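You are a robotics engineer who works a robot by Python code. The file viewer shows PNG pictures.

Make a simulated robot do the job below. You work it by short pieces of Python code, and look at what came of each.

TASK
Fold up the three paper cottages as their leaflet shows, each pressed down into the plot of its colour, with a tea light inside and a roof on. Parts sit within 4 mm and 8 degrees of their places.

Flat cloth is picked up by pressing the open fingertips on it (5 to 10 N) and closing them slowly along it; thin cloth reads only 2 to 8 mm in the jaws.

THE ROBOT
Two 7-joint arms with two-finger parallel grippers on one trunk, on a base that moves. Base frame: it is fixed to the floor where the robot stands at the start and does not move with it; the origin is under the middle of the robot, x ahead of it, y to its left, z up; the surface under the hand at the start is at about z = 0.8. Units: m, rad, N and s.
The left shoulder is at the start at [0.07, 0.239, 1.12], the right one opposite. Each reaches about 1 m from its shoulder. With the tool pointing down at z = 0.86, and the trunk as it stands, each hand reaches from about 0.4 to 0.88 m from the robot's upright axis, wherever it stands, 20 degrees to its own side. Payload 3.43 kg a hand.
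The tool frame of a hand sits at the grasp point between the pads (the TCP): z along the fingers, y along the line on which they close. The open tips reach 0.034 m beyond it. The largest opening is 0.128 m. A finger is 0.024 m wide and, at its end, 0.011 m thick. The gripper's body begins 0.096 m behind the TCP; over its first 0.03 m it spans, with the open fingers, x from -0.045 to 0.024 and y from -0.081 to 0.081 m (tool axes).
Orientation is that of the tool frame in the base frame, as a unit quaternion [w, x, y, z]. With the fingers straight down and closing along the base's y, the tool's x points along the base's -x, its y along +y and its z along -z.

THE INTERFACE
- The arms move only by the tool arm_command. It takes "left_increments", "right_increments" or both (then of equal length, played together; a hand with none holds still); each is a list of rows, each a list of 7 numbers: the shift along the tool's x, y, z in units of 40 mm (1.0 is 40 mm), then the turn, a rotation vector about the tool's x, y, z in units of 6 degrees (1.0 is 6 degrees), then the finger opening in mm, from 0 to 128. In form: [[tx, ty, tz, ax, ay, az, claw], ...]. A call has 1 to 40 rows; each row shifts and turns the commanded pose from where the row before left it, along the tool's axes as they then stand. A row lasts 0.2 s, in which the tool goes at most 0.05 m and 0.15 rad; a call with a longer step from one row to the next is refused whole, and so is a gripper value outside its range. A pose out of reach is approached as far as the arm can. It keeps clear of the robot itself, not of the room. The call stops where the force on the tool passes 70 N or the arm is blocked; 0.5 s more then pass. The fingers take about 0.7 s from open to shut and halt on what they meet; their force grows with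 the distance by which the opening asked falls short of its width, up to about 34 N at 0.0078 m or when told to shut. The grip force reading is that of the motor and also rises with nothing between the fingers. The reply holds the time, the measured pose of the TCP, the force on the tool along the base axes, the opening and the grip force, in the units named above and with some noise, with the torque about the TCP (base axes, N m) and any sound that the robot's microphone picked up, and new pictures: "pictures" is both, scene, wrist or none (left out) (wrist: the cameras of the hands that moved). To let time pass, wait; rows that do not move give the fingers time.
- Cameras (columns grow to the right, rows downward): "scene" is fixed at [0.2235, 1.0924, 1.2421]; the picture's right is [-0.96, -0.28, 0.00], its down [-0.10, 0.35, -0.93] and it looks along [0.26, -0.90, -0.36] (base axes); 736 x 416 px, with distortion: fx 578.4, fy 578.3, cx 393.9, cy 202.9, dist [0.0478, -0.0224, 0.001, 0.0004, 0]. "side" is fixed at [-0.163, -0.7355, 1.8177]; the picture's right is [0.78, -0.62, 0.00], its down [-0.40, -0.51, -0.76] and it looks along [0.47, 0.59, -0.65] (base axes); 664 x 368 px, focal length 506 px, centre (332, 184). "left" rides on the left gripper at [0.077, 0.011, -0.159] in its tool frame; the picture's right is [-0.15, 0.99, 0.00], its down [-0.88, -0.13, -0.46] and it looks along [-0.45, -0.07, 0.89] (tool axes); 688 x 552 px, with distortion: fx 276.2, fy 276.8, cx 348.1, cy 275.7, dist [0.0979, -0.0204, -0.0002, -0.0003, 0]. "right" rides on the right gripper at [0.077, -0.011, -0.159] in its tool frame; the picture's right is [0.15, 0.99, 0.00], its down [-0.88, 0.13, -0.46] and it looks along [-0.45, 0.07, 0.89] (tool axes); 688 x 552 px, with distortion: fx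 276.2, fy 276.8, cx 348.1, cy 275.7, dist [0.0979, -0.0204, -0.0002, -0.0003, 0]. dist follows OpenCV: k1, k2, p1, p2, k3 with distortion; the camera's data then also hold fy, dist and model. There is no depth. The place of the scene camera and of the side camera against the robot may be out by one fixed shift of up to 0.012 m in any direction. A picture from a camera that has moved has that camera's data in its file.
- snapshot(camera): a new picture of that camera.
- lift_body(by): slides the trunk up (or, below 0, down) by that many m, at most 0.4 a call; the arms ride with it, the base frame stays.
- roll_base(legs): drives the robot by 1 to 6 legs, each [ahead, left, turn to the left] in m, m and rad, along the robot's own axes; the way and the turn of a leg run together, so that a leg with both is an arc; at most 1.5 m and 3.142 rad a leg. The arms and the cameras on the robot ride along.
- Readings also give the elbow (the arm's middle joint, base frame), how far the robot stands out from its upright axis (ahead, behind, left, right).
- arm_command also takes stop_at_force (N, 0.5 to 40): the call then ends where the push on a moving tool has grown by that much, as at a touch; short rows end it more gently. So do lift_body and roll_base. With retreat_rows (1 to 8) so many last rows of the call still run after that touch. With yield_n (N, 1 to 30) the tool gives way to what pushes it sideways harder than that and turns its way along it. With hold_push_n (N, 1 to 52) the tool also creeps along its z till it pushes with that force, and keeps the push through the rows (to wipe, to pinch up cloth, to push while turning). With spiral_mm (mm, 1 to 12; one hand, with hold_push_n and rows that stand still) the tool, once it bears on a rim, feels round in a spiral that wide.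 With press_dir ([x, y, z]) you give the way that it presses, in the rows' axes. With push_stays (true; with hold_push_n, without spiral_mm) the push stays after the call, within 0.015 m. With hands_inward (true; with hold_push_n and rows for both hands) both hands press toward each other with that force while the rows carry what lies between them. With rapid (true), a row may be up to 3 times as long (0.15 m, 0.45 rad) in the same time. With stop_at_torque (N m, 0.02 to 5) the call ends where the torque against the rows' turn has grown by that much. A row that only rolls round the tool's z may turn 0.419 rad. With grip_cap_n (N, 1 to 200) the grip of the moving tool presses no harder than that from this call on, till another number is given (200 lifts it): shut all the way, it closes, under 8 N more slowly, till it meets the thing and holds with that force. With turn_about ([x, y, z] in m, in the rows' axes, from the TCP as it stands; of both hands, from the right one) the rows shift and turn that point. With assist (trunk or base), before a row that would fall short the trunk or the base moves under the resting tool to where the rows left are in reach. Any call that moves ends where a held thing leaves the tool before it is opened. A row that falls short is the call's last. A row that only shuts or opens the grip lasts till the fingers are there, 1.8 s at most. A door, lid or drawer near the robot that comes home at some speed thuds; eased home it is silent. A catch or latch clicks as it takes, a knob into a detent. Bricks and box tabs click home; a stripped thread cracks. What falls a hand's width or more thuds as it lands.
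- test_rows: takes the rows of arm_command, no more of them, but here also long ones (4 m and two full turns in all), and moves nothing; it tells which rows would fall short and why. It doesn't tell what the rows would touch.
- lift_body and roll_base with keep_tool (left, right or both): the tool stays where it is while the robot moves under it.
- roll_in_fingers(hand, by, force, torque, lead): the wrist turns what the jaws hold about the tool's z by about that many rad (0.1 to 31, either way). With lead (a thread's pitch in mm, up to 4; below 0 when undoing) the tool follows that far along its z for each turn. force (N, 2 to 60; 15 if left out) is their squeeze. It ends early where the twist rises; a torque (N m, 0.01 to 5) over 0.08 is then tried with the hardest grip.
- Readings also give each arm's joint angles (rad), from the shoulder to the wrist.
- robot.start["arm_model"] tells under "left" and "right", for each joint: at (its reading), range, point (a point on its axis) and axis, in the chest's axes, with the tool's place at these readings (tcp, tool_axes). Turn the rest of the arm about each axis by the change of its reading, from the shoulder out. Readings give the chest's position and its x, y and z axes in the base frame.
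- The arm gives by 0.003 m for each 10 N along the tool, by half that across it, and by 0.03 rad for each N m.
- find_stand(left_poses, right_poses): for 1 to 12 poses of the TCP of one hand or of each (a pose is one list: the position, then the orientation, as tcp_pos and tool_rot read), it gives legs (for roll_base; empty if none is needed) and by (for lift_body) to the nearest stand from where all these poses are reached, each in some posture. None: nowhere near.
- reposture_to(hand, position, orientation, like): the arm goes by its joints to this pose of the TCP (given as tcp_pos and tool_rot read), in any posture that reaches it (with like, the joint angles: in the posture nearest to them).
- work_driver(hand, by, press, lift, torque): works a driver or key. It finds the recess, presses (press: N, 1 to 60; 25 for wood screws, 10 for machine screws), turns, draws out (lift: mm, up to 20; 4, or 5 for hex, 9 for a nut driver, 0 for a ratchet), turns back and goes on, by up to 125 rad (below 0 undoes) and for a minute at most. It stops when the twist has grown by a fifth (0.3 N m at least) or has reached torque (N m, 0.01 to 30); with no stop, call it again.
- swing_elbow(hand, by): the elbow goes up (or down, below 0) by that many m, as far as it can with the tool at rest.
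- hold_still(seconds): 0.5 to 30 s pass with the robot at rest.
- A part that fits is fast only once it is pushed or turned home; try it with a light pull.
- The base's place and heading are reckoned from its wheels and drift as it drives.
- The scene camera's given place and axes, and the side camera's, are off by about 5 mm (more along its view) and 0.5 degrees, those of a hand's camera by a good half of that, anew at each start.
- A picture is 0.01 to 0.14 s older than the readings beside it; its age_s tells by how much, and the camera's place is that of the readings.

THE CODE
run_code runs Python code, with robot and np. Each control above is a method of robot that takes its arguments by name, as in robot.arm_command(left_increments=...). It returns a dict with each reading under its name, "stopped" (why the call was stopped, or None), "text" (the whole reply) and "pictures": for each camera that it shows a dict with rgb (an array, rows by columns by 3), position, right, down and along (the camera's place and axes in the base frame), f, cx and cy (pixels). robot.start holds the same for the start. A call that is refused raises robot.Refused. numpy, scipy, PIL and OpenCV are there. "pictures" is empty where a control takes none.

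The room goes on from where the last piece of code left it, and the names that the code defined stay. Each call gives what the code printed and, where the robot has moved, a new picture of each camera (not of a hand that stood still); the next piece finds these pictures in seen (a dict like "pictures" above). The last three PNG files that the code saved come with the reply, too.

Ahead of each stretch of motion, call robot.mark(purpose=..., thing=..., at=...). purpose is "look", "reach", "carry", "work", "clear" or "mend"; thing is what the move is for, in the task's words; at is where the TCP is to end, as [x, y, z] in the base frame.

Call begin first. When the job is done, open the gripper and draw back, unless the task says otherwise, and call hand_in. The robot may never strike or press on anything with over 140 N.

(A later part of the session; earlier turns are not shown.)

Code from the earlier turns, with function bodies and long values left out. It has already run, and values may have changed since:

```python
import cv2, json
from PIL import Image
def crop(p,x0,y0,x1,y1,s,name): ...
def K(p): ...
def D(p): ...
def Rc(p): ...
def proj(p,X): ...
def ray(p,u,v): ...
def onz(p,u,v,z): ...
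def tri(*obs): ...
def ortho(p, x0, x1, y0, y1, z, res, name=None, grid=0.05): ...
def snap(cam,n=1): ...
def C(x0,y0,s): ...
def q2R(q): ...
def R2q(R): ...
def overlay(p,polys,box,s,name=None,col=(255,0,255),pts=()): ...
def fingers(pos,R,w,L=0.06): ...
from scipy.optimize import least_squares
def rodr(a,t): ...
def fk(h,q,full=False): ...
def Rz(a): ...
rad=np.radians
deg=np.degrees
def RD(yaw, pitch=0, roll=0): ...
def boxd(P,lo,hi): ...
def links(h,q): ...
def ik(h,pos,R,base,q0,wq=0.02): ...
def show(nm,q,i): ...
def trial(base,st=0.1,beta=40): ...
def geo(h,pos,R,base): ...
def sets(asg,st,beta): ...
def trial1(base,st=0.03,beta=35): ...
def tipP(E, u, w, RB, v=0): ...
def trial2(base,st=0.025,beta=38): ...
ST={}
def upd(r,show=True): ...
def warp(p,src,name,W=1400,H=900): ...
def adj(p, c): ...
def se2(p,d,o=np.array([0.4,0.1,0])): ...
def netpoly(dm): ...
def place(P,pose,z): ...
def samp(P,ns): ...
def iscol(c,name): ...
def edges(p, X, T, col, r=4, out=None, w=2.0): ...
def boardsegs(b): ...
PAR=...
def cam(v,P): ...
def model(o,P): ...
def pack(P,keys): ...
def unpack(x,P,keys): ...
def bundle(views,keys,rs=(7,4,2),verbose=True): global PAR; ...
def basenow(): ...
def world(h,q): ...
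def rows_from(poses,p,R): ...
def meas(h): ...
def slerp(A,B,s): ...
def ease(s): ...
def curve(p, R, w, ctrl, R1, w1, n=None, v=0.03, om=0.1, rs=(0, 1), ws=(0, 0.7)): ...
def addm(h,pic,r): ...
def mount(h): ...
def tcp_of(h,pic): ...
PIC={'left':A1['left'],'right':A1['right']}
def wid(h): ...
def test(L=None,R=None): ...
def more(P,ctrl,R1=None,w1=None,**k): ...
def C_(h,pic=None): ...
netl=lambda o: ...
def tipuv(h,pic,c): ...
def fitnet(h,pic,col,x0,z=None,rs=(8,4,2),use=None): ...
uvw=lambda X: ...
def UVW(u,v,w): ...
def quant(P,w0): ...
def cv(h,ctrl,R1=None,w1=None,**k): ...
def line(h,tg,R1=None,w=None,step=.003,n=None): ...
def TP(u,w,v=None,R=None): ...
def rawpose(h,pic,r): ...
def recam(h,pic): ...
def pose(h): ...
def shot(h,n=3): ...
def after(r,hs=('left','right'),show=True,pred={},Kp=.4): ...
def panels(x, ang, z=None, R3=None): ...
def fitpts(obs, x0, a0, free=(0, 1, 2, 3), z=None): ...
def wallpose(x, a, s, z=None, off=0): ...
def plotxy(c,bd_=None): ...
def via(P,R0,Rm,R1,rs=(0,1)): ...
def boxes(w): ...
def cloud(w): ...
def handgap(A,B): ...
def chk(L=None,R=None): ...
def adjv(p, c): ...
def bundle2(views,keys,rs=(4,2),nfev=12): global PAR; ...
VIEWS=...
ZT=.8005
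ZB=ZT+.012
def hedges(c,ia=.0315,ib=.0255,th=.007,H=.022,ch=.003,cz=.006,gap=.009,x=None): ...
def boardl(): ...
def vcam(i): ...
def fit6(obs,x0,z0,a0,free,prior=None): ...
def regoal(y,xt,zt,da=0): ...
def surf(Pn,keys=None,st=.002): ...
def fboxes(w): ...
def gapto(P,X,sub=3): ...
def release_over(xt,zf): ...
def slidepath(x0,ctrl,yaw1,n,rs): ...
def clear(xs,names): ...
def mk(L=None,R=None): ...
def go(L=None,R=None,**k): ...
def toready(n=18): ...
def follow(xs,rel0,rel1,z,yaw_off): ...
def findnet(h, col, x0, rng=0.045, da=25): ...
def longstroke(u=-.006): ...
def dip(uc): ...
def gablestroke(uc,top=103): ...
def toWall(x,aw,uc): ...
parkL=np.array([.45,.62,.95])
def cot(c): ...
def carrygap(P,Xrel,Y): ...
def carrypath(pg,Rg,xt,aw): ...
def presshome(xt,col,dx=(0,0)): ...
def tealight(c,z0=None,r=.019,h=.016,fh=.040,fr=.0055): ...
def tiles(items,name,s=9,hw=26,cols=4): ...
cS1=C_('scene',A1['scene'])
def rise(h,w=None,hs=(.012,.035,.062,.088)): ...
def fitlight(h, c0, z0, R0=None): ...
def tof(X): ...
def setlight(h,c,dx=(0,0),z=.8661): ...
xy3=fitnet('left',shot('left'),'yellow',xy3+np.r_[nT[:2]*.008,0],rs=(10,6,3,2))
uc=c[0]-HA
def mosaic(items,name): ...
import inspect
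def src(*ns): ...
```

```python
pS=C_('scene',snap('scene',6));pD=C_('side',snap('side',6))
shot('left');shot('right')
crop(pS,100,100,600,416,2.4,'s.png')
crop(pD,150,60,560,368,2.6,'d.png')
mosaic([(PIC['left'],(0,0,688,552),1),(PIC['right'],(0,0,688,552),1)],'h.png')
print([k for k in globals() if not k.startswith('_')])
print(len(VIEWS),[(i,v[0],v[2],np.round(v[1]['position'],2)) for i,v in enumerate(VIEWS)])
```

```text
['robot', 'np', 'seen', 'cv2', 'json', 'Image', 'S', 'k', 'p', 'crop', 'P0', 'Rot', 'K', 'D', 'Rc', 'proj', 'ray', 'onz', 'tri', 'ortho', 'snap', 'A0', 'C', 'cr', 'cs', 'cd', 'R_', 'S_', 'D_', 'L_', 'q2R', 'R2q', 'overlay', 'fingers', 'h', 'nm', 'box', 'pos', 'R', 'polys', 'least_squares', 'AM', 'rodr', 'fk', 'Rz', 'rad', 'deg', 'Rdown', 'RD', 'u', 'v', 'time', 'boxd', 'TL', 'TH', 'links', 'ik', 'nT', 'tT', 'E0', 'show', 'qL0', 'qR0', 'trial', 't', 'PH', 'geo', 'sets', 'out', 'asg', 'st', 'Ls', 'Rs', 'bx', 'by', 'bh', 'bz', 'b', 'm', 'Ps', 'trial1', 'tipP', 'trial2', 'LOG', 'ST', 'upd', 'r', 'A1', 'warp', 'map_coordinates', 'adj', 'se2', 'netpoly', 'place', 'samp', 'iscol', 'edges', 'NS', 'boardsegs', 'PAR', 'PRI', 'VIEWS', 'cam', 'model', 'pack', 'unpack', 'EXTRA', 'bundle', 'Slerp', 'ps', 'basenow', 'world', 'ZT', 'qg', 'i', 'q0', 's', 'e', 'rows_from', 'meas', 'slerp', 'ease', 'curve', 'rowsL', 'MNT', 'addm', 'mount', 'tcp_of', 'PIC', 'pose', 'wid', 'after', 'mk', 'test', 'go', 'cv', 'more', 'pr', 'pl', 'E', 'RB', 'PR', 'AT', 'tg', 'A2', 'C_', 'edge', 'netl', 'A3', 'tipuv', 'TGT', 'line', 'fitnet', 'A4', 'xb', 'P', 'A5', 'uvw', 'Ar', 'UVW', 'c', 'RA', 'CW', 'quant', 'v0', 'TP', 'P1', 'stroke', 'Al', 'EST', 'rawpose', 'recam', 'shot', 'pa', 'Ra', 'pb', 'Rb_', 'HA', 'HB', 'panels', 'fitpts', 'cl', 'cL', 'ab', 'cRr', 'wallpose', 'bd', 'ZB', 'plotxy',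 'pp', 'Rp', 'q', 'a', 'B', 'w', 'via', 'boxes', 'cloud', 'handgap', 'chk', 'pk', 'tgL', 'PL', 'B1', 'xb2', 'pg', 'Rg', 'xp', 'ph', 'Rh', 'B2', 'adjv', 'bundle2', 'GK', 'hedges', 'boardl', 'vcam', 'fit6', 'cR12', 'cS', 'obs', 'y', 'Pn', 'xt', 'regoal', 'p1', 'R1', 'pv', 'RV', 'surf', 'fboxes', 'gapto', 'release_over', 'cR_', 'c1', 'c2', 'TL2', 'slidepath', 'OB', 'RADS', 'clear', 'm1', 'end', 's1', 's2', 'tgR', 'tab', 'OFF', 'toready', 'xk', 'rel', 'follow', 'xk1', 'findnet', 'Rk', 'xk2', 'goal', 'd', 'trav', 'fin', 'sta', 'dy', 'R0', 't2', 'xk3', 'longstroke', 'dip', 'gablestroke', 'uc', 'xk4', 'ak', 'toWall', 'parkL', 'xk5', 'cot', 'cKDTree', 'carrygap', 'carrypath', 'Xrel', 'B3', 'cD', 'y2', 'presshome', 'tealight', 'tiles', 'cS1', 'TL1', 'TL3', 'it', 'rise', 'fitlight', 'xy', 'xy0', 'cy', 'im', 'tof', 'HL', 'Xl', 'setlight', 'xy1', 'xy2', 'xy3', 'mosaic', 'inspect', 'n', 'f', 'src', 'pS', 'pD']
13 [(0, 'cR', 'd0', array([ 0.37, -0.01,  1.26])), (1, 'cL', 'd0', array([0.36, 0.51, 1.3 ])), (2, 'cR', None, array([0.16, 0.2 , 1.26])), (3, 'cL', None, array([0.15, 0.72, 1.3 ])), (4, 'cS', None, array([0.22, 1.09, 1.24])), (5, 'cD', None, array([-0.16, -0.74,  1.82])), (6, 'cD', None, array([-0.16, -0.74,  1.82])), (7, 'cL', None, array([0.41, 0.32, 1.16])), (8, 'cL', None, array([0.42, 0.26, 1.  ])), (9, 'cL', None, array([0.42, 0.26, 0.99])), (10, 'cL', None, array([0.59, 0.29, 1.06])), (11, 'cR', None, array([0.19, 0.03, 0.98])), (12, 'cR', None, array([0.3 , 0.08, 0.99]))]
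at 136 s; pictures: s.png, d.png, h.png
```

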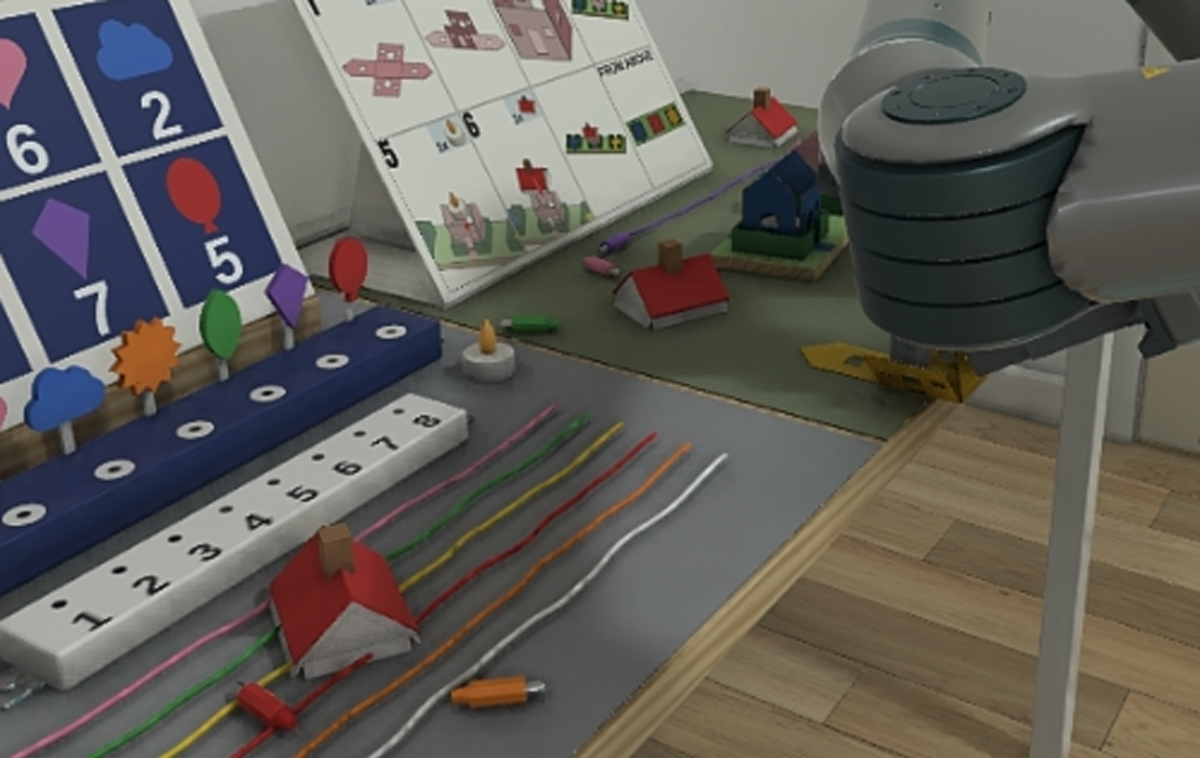

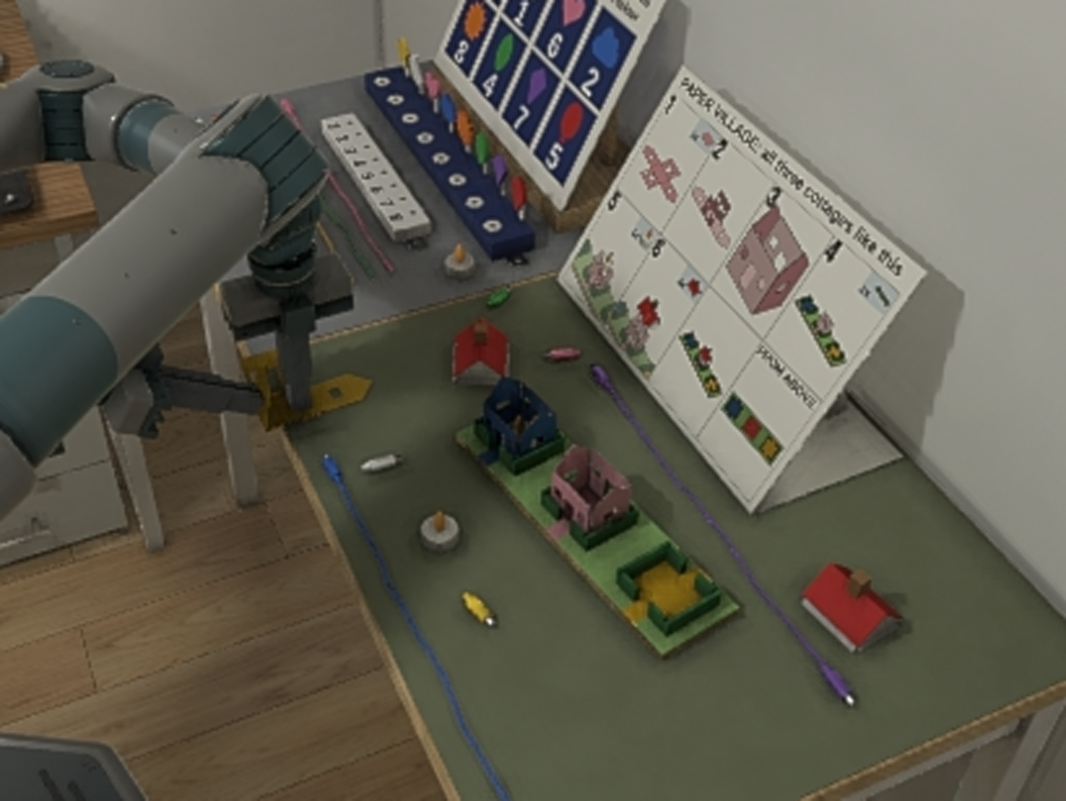

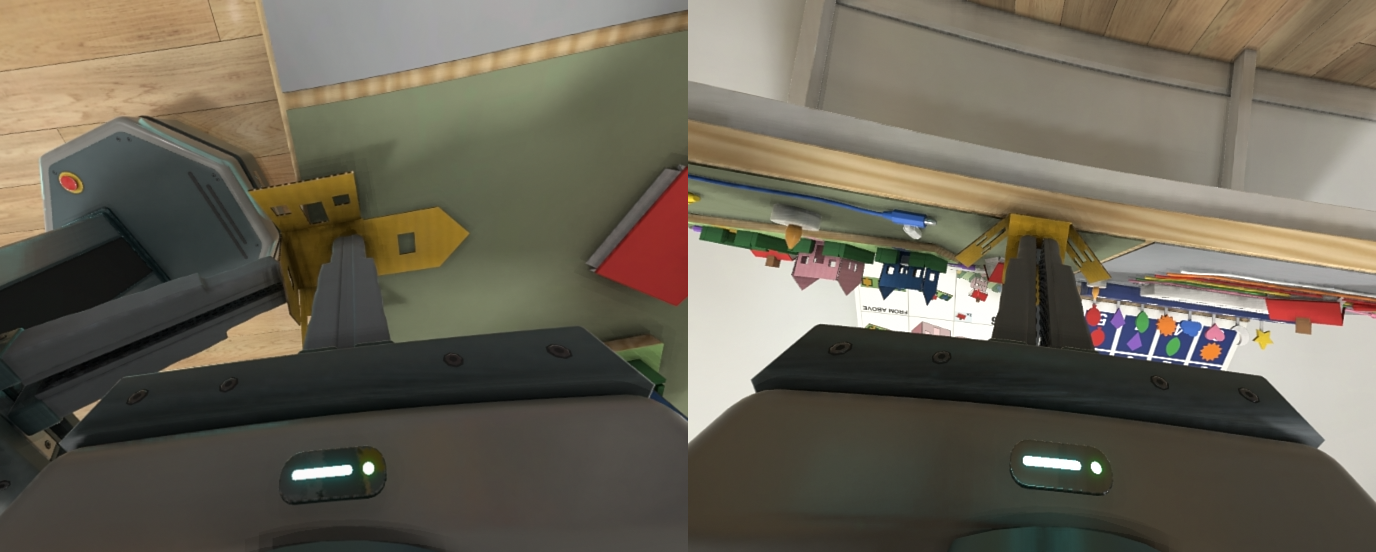

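```python
def roofpts(x,d,z=None,R3=None):
    a,b,he,hr,ch,hc=d;z=ZT if z is None else z
    P={'r':[[a,0,hr],[-a,0,hr]],'e':[[a,b,he],[-a,b,he],[-a,-b,he],[a,-b,he]],'c':[[ch,ch,hc],[-ch,ch,hc],[-ch,-ch,hc],[ch,-ch,hc]]}
    R=Rz(x[2]) if R3 is None else R3
    return {k:np.array(v)@R.T+[x[0],x[1],z] for k,v in P.items()}
def roofl(x,d,z=None,R3=None):
    P=roofpts(x,d,z,R3);r,e,c=P['r'],P['e'],P['c']
    return [np.array([r[0],e[0],e[1],r[1],r[0],e[3],e[2],r[1]]),np.r_[c,c[:1]]]
f10=C(480,110,5);fS=C(345,190,10);f1=C(365,220,10)
O=[]
for k,l in (('r',[(340,238),(630,536)]),('e',[(72,383),(338,630),(410,44),(680,345)]),('c',[(495,428),(595,342),(652,406),(552,487)])):
    O+=[(0,vcam(10),k,np.array(f10(*u))) for u in l]
for k,l in (('r',[(935,232),(1255,158)]),('e',[(1015,425),(1340,345),(858,318)])):
    O+=[(0,cS1,k,np.array(fS(u[0]-750,u[1]))) for u in l]
for k,l in (('r',[(485,262),(215,540)]),('e',[(335,105),(80,375),(562,293),(300,565)])):
    O+=[(1,vcam(1),k,np.array(f1(*u))) for u in l]
def res(y):
    d=y[:6];o=[]
    for i,c,k,uv in O:
        e=proj(c,roofpts(y[6+3*i:9+3*i],d)[k])-uv;o.append(e[np.linalg.norm(e,axis=1).argmin()])
    return np.concatenate(o)
s=least_squares(res,np.r_[.036,.029,.008,.035,.0065,.055,.545,.13,rad(50),.575,.57,rad(50)],x_scale=.001)
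print(s.x[:6],s.x[6:8],deg(s.x[8]),s.x[9:11],deg(s.x[11]));print(np.round(s.fun,1))
RDM=s.x[:6].copy();RF1=s.x[6:9].copy();RF3=s.x[9:12].copy()
tiles([(c,[*x[:2],ZT+.02],roofl(x,RDM)) for c,x in((vcam(10),RF1),(pS,RF1),(pD,RF1),(vcam(0),RF1),(vcam(1),RF3),(pS,RF3),(vcam(7),RF1),(vcam(3),RF3))],'t.png',s=4,hw=48)
```

```text
[0.0336 0.0302 0.0094 0.037  0.0068 0.0528] [0.5431 0.1265] 49.60544333608009 [0.5753 0.5657] 57.23442941046297
[  1.4   2.2  -1.6  -1.4   0.8   2.3  -2.7  -1.5   2.3   1.3  -1.1  -2.4  -0.1  -0.3  -0.   -0.    0.2  -0.4   0.2  -0.4   0.3  -0.4  -1.1  -0.
   0.9  -0.5  -0.9  -0.2   0.3  -0.5   2.4  20.9  -3.5 -21.   -9.3   2.6   1.1   3.3   0.1  -1.9   9.9  -2.7]
at 136 s; pictures: t.png
```

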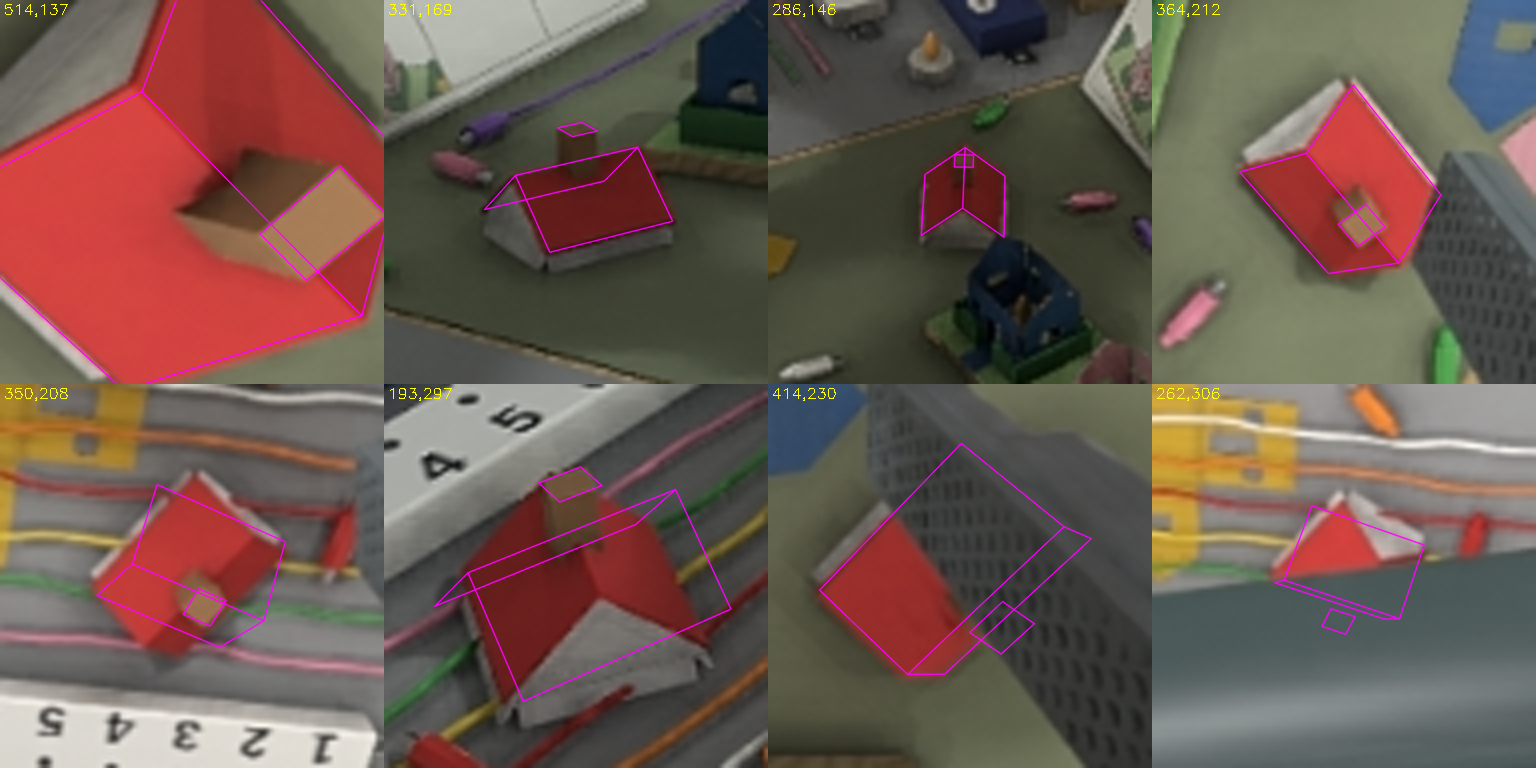

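```python
s=least_squares(res,np.r_[RDM,RF1,.575,.57,rad(125)],x_scale=.001)
print(s.x[:6],s.x[6:8],deg(s.x[8]),s.x[9:11],deg(s.x[11]));print(np.round(s.fun,1))
RDM=s.x[:6].copy();RF1=s.x[6:9].copy();RF3=s.x[9:12].copy()
fD=C(150,60,2.6)
O2=[('r',(832,563)),('r',(885,612)),('e',(803,597)),('e',(857,643)),('e',(902,620))]
def res2(x):
    o=[]
    for k,u in O2:
        e=proj(pD,roofpts(x,RDM)[k])-np.array(fD(*u));o.append(e[np.linalg.norm(e,axis=1).argmin()])
    return np.concatenate(o)
s=least_squares(res2,[.59,-.37,rad(95)],x_scale=.001);RF2=s.x;print(RF2[:2],deg(RF2[2]),np.round(s.fun,1))
tiles([(c,[*x[:2],ZT+.02],roofl(x,RDM)) for c,x in((vcam(10),RF1),(pS,RF1),(pD,RF2),(vcam(0),RF2),(vcam(1),RF3),(pS,RF3),(pS,RF2),(vcam(3),RF3))],'t.png',s=5,hw=38)
```

```text
[0.0358 0.0297 0.0086 0.0362 0.0068 0.0518] [0.5428 0.1258] 49.551237239276304 [0.5755 0.5651] 132.49545288019797
[-0.1  0.5  0.1  0.3  0.   0.3 -0.5 -0.6  0.3  0.4 -0.1  0.  -0.1 -0.2 -0.   0.1  0.2 -0.4  0.1 -0.3 -0.4  0.1  0.1  0.   0.  -0.1  0.2 -0.3 -0.3
  0.1  0.1 -0.6 -0.8 -0.2  0.3 -0.1 -0.4  1.   0.7  0.4  0.2 -0.5]
[ 0.5975 -0.3632] 83.9346266065276 [-0.6 -0.5  0.5  0.8 -0.3 -1.3 -0.   1.5  0.4 -0.7]
at 136 s; pictures: t.png
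```

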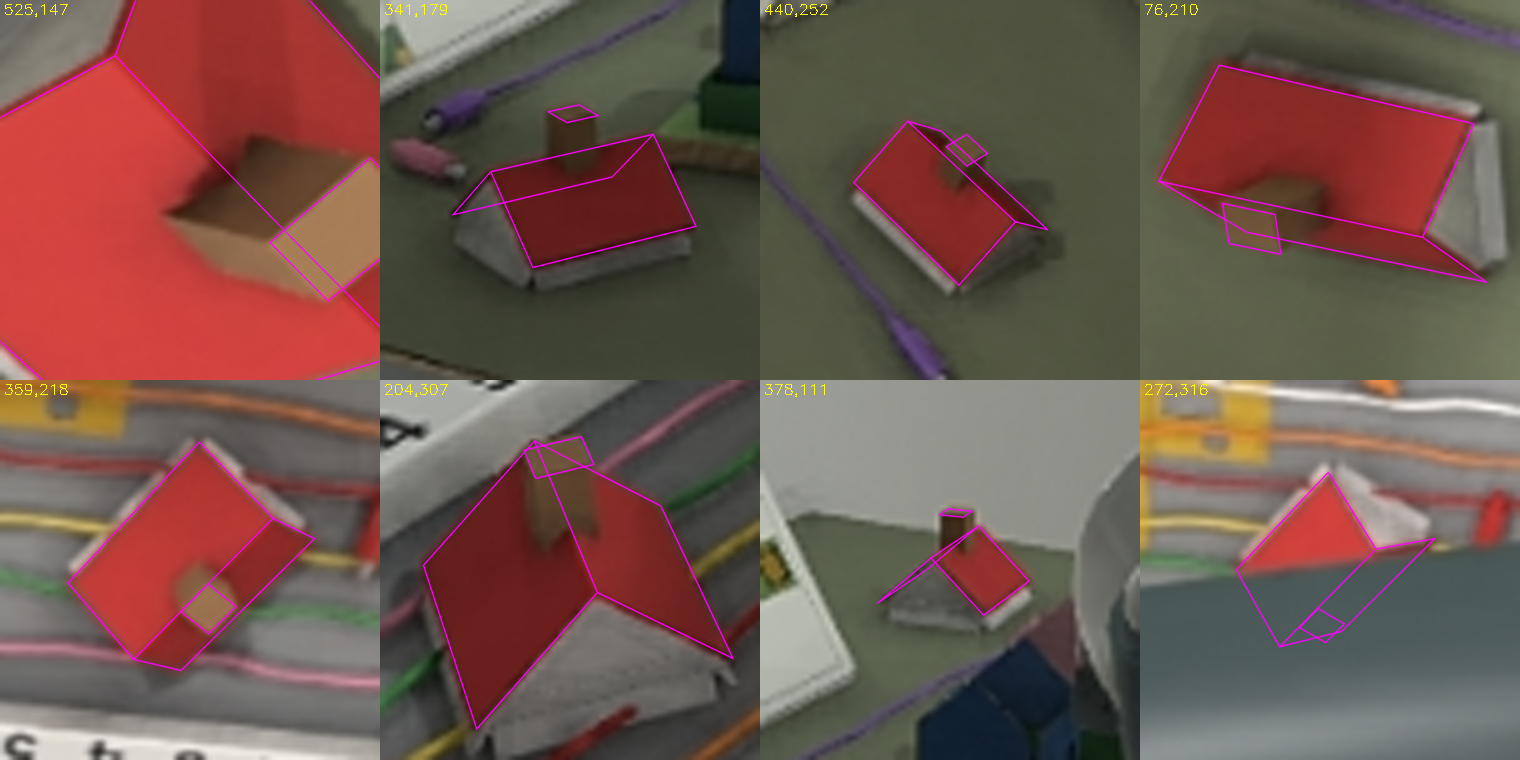

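```python
print({k:v for k,v in ST.items() if 'elbow' in k or 'chest' in k or 'robot' in k or 'joint' in k})
print(parkL)
xr=np.r_[UVW(*(uvw(np.r_[xy3[:2],ZT])+[-.001,.0028,0]))[:2],xy3[2]]
print(xr,uvw(np.r_[xr[:2],ZT]))
PR=toWall(xr,rad(48.5),uc)
p,R=pose('left');ZG=ZT+.0355+.034
h3=np.r_[RF3[:2],ZG+.055];R3_=RD(deg(RF3[2])-180)
PL=[(p,R,1)]*4+curve(p,R,1,[p+[0,0,.13],p+[.03,.06,.17],h3+[-.06,-.12,.06],h3],R3_,32,n=18)
chk(PL,PR)
print(test(more(PL,[np.r_[RF3[:2],ZG]],n=4),None))
q=np.array(ST['left_joint angles'])
for i,(a,b,w) in enumerate(PL[4:]):
    q,inf=ik('left',a,b,basenow(),q)
    if i%3==0 or i==17: print(i,a,inf)
crop(pD,0,0,664,368,2,'d.png')
```

```text
{'left_joint angles': [1.368, 0.265, -1.447, 1.763, 1.389, -1.674, -0.347], 'left_elbow': [0.2734, 0.5268, 1.0403], 'right_joint angles': [1.803, -0.236, -2.25, 2.279, -2.222, 1.829, -0.288], 'right_elbow': [0.2694, 0.0934, 1.1989], 'robot x, y, heading': [-0.2077, 0.2078, 0.003], 'chest position': [-0.2027, 0.2075, 1.1245], 'chest axes': [[1.0, 0.0025, -0.0036], [-0.0025, 1.0, -0.0006], [0.0036, 0.0006, 1.0]], "right joints allow a turn about the tool's z of": [3.316, -1.222], "left joints allow a turn about the tool's z of": [2.618, -3.491]}
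[0.45 0.62 0.95]
[ 0.3251  0.2029 -0.2224] [ 0.0081 -0.0033  0.    ]
n 22 hand gap mm [40, 53, 59, 59, 60, 62, 73, 89, 95, 105, 125, 155, 189, 226, 264, 300, 333, 361, 384, 401, 414, 423]
left max step 0.039 turn 0.073 lowest 0.000
right max step 0.022 turn 0.128 lowest -0.004
test: every row is in reach
test: every row is in reach
every row is in reach
0 [0.3437 0.1985 0.8483] {'err': np.float64(3.23672336526079e-09), 'ang': np.float64(2.9347760112822193e-08), 'jm': np.float64(0.32148909417254456), 'cl': np.float64(0.199643340204536), 'el': array([0.2769, 0.5284, 1.0507])}
3 [0.3524 0.2134 0.9164] {'err': np.float64(8.480878748877107e-09), 'ang': np.float64(5.30308606964262e-08), 'jm': np.float64(0.24999747820823615), 'cl': np.float64(0.20424803737745056), 'el': array([0.2801, 0.5382, 1.0916])}
6 [0.398  0.2839 0.9699] {'err': np.float64(8.094400111461509e-09), 'ang': np.float64(7.187856575317655e-08), 'jm': np.float64(0.24999021782597985), 'cl': np.float64(0.21847471022620082), 'el': array([0.2667, 0.5889, 1.142 ])}
9 [0.4618 0.3793 0.9758] {'err': np.float64(1.386400270995338e-08), 'ang': np.float64(6.96666947483403e-08), 'jm': np.float64(0.25109754361507264), 'cl': np.float64(0.23063143024449095), 'el': array([0.2477, 0.6333, 1.1491])}
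12 [0.5204 0.4696 0.96  ] {'err': np.float64(2.2378715873205815e-08), 'ang': np.float64(1.1276297684228921e-07), 'jm': np.float64(0.2771505945960633), 'cl': np.float64(0.23537747541040263), 'el': array([0.2394, 0.65  , 1.1435])}
15 [0.5615 0.5386 0.937 ] {'err': np.float64(2.8192467582820655e-08), 'ang': np.float64(1.4946684429040486e-07), 'jm': np.float64(0.32015100247670936), 'cl': np.float64(0.23392081227249403), 'el': array([0.2426, 0.6445, 1.136 ])}
17 [0.5755 0.5651 0.925 ] {'err': np.float64(2.160364290120201e-08), 'ang': np.float64(1.1702116312659483e-07), 'jm': np.float64(0.3429833896346499), 'cl': np.float64(0.23189348654653547), 'el': array([0.2465, 0.6371, 1.132 ])}
at 136 s; pictures: scene, side, d.png
```

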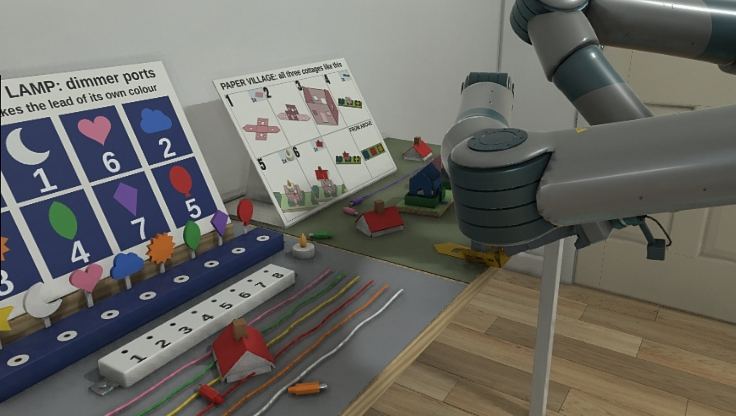

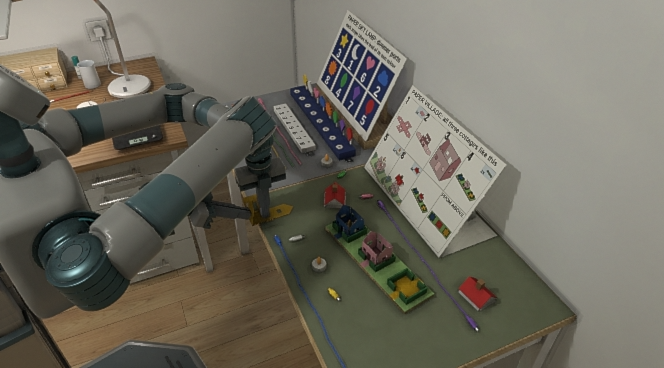

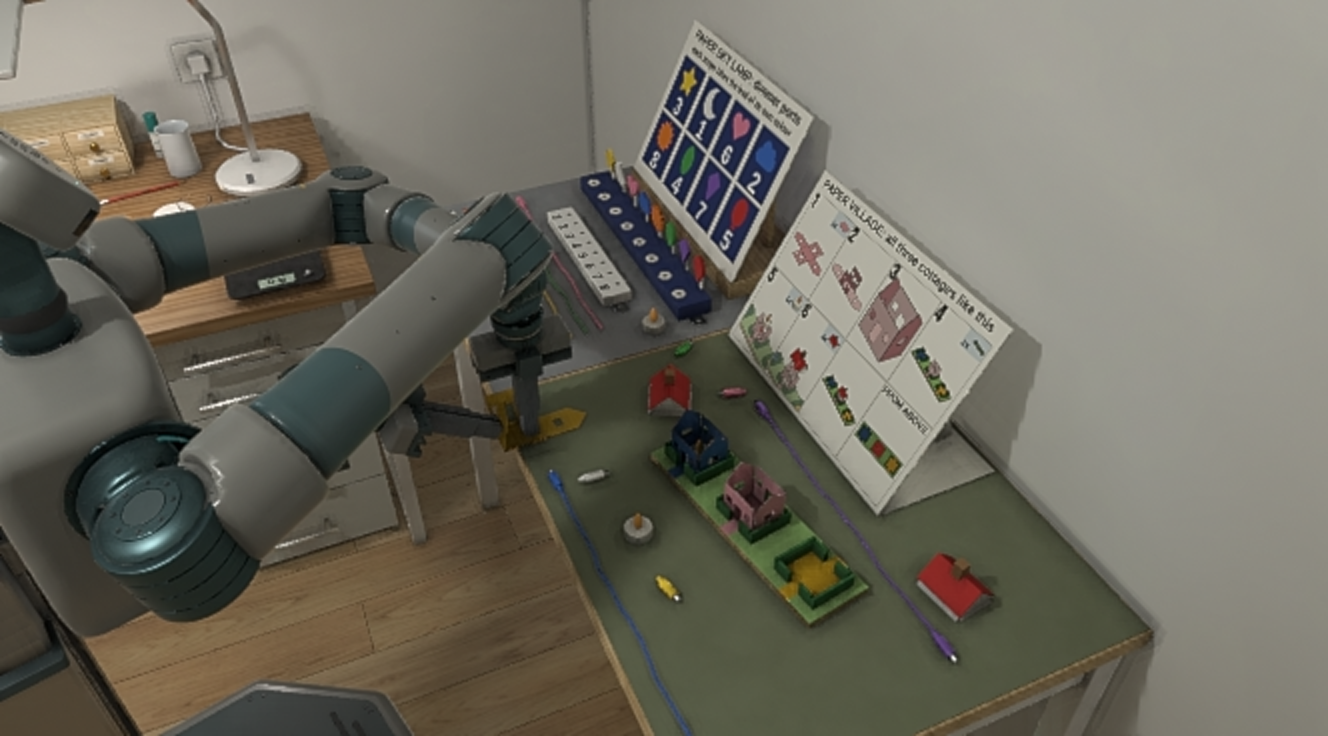

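```python
robot.mark(purpose='reach',thing='yellow cottage (its long wall)',at=PR[-1][0].tolist())
r=go(L=PL,R=PR)
cR_=C_('right');Pn=panels(xr,[.82,.84,0,.82])
overlay(cR_,list(Pn.values())+fingers(*pose('right'),16),(230,130,470,370),4,'o.png')
crop(cR_,230,130,470,370,4,'c.png')
```

```text
t 141.3 stopped: None
left [0.5761 0.5647 0.924 ] z-axis [ 0.0014  0.0002 -1.    ] yaw -47.7 w 32.0 gf 0.0 F [-0.5, 0.1, 0.1] T [0.01, -0.01, -0.01] q [1.569, 0.548, -1.424, 0.888, 1.475, -1.674, -0.503]
right [0.3057 0.1157 0.8741] z-axis [ 0.1466  0.6463 -0.7489] yaw -12.6 w 16.4 gf 0.0 F [-1.4, 0.7, 0.0] T [0.03, -0.03, -0.01] q [1.843, 0.833, -2.149, 2.213, -1.651, 0.438, -1.578]
at 141 s; pictures: scene, right, left, side, o.png, c.png
```

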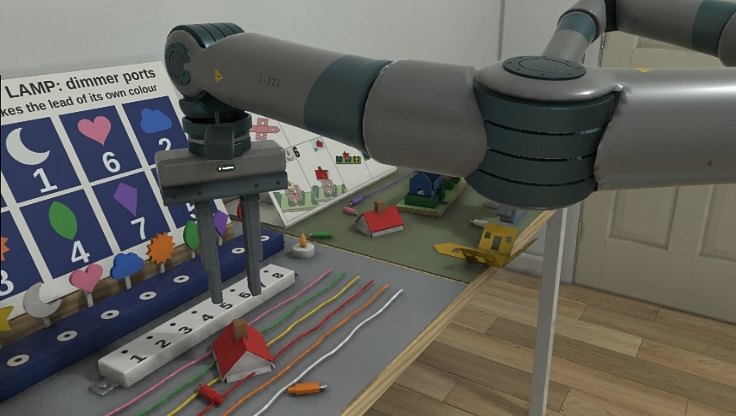

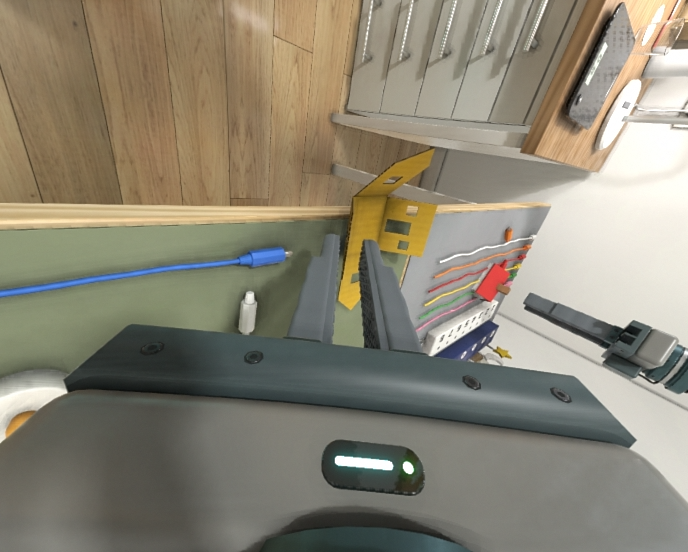

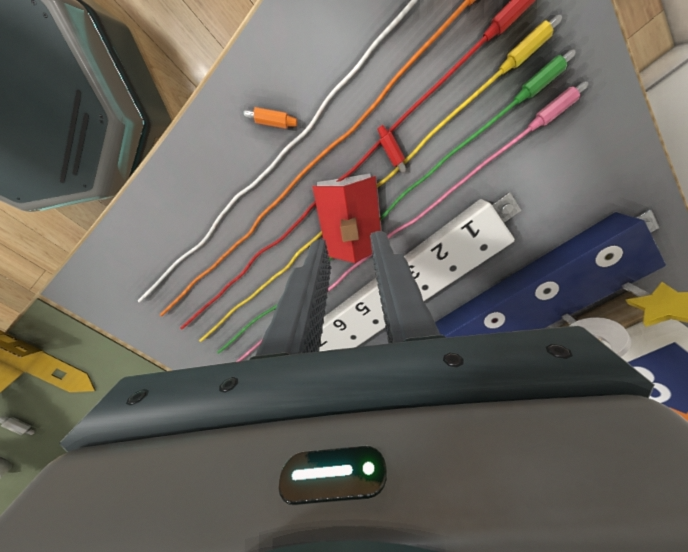

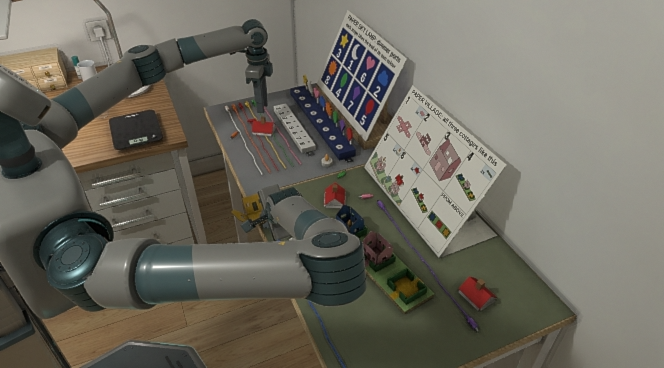

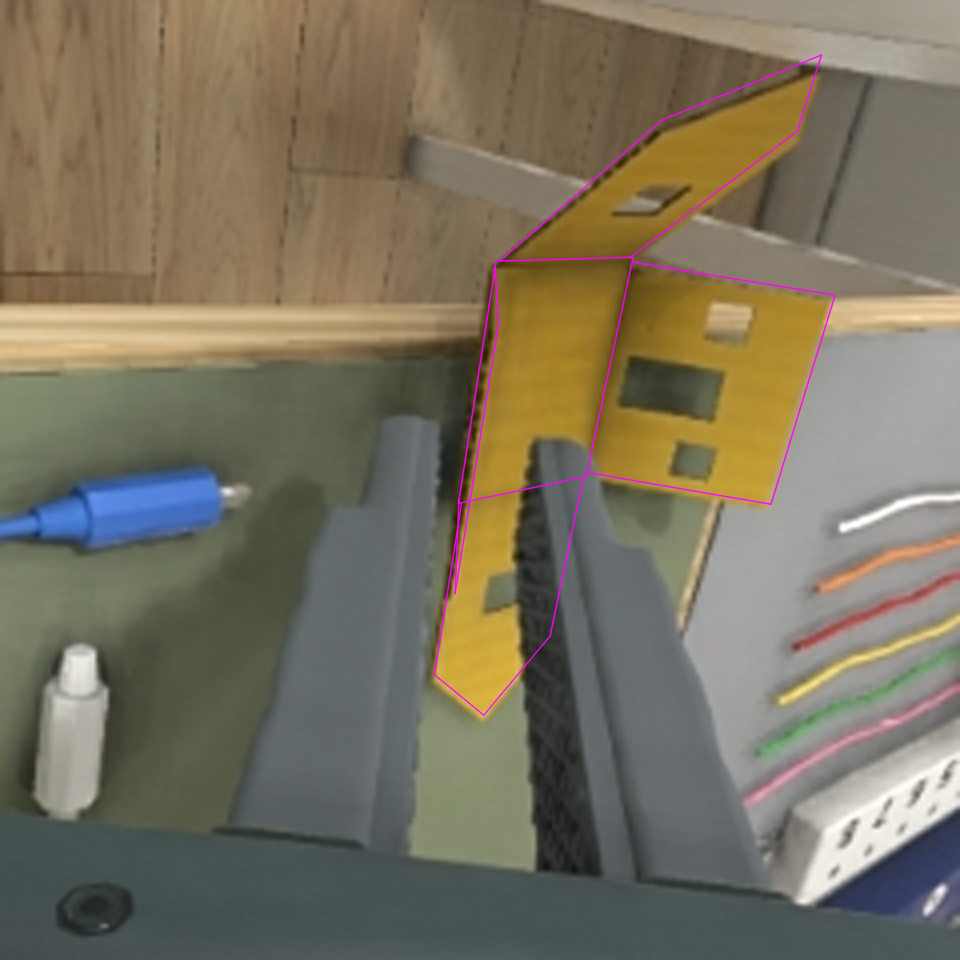

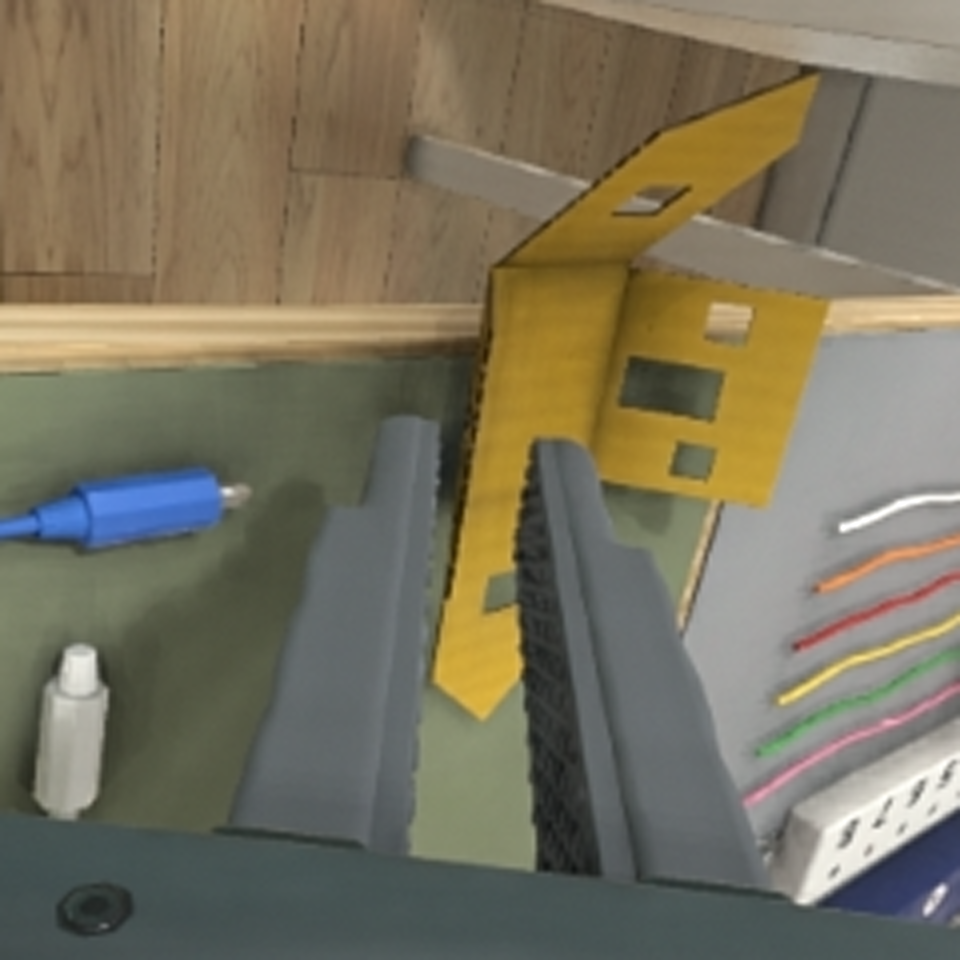

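```python
f=C(230,130,4);c=cR_
obs=[(c,'G+',2,f(484,720)),(c,'G+',1,f(433,682)),(c,'F',2,f(495,268)),(c,'F',1,f(630,264)),(c,'W+',1,f(830,300)),(c,'W+',2,f(770,507)),(c,'G-',2,f(820,74)),(c,'G-',1,f(658,133)),(c,'G-',3,f(797,141)),(c,'W-',1,f(491,325)),(c,'W-',2,f(447,600))]
xk6,ak=fitpts(obs,xr,[.82,.84,0,.82],free=(0,1,3))
pg,Rg=wallpose(xk6,ak[1],.063)
P=cv('right',[pg],Rg,10,n=4,ws=(.2,1))+[(pg,Rg,0)]
chk(None,P)
xt=plotxy('yellow');PR=carrypath(pg,Rg,xt,ak[1])
Xrel=(surf(panels(xk6,ak),None,.004)-pg)@Rg
print(carrygap(PR,Xrel,cot('blue')),carrygap(PR,Xrel,cot('pink')))
print(gapto(PR,np.r_[cot('blue'),cot('pink')]))
print([np.round(p,3) for p,_,_ in PR])
print(test(None,P+PR))
overlay(cR_,list(panels(xk6,ak).values()),(230,130,470,370),4,'o.png');
```

```text
uvw [ 0.0096 -0.0035  0.    ] yaw -12.8 walls [45.7 46.9  0.  48.3] res [-0.6 -0.2 -0.1 -0.7 -0.3 -0.2  0.2 -0.3  0.3 -0.1 -0.5  0.1  0.2 -0.6  0.9  0.1 -0.2  0.5 -0.3  1.3  0.1 -0.2]
n 5 hand gap mm [421, 419, 418, 417, 419]
right max step 0.011 turn 0.009 lowest 0.006
test: every row is in reach
[150, 143, 123, 93, 55, 28, 34, 29, 44, 50, 57, 79, 102, 117, 126, 130, 130] [256, 250, 233, 202, 165, 125, 79, 38, 27, 28, 27, 23, 16, 25, 29, 27, 21]
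[133.4, 134.6, 141.0, 151.0, 135.2, 122.5, 114.8, 108.8, 105.7, 94.8, 86.3, 78.7, 71.7, 71.1, 73.6, 77.5, 78.8]
[array([0.312, 0.136, 0.86 ]), array([0.313, 0.129, 0.876]), array([0.315, 0.115, 0.894]), array([0.318, 0.095, 0.91 ]), array([0.322, 0.069, 0.923]), array([0.328, 0.039, 0.935]), array([0.334, 0.007, 0.943]), array([ 0.341, -0.027,  0.95 ]), array([ 0.349, -0.061,  0.953]), array([ 0.357, -0.095,  0.955]), array([ 0.365, -0.128,  0.953]), array([ 0.374, -0.159,  0.95 ]), array([ 0.381, -0.187,  0.943]), array([ 0.388, -0.211,  0.934]), array([ 0.393, -0.228,  0.922]), array([ 0.397, -0.238,  0.907]), array([ 0.397, -0.24 ,  0.895])]
test: every row is in reach
every row is in reach
at 141 s; pictures: scene, side, o.png
```

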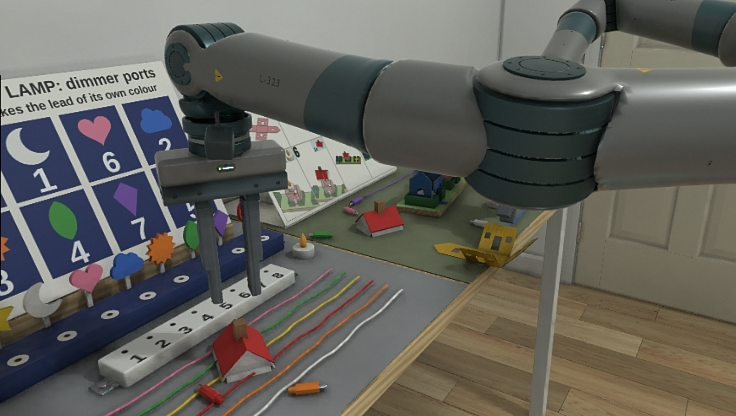

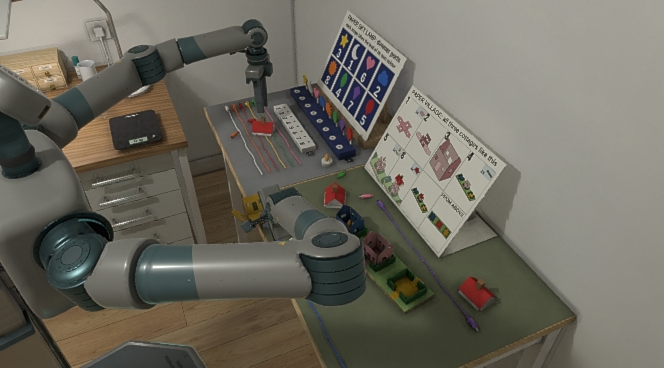

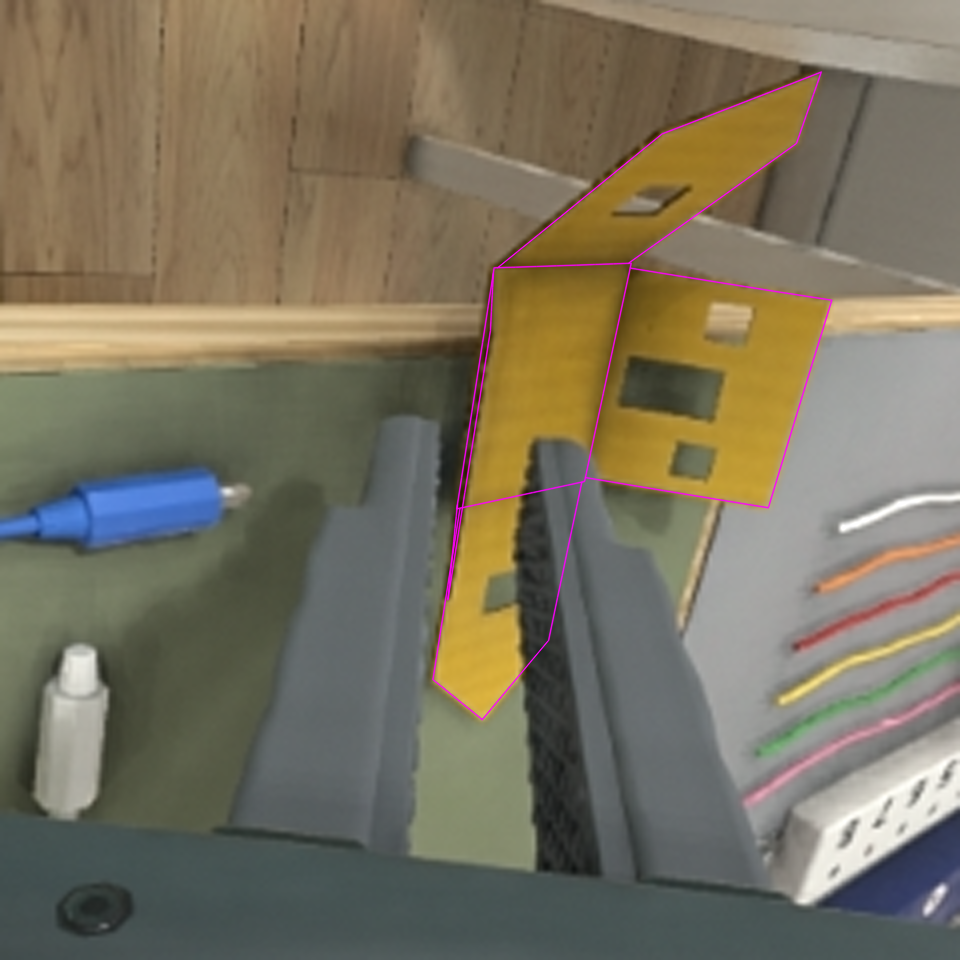

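```python
robot.mark(purpose='reach',thing='yellow cottage (its long wall)',at=pg.tolist())
r=go(R=P)
if wid('right')<3 and not r['stopped']:
    p,R=pose('right')
    ph,Rh=wallpose(xt,ak[1]-rad(4),.063,ZB+.040)
    PR=curve(p,R,0,[p+[0,0,.11],(p+ph)/2+[-.035,0,.125],ph+[0,0,.085],ph],Rh,0,n=19,rs=(.08,.85))
    print(carrygap(PR,Xrel,cot('blue')),carrygap(PR,Xrel,cot('pink')))
    chk(None,PR)
    overlay(C_('right'),list(panels(xk6,ak).values()),(230,130,470,450),3,'o.png');
```

```text
t 143.0 stopped: None
  (left [0.5764 0.5649 0.9237] F [-0.3, 0.1, 0.2] )
right [0.3121 0.1366 0.8468] z-axis [ 0.1515  0.6651 -0.7312] yaw -12.8 w 0.5 gf 34.0 F [-0.5, 0.2, 0.6] T [-0.03, -0.01, -0.01] q [1.752, 0.784, -2.124, 2.175, -1.787, 0.4, -1.477]
[150, 146, 134, 111, 82, 52, 42, 46, 43, 56, 63, 64, 81, 100, 118, 125, 130, 131, 130] [256, 253, 244, 220, 190, 158, 120, 80, 49, 43, 44, 40, 37, 30, 28, 33, 32, 27, 21]
n 19 hand gap mm [418, 414, 415, 421, 434, 450, 470, 494, 522, 551, 582, 607, 614, 622, 630, 645, 655, 660, 661]
right max step 0.033 turn 0.129 lowest 0.020
test: every row is in reach
at 143 s; pictures: scene, right, side, o.png
```

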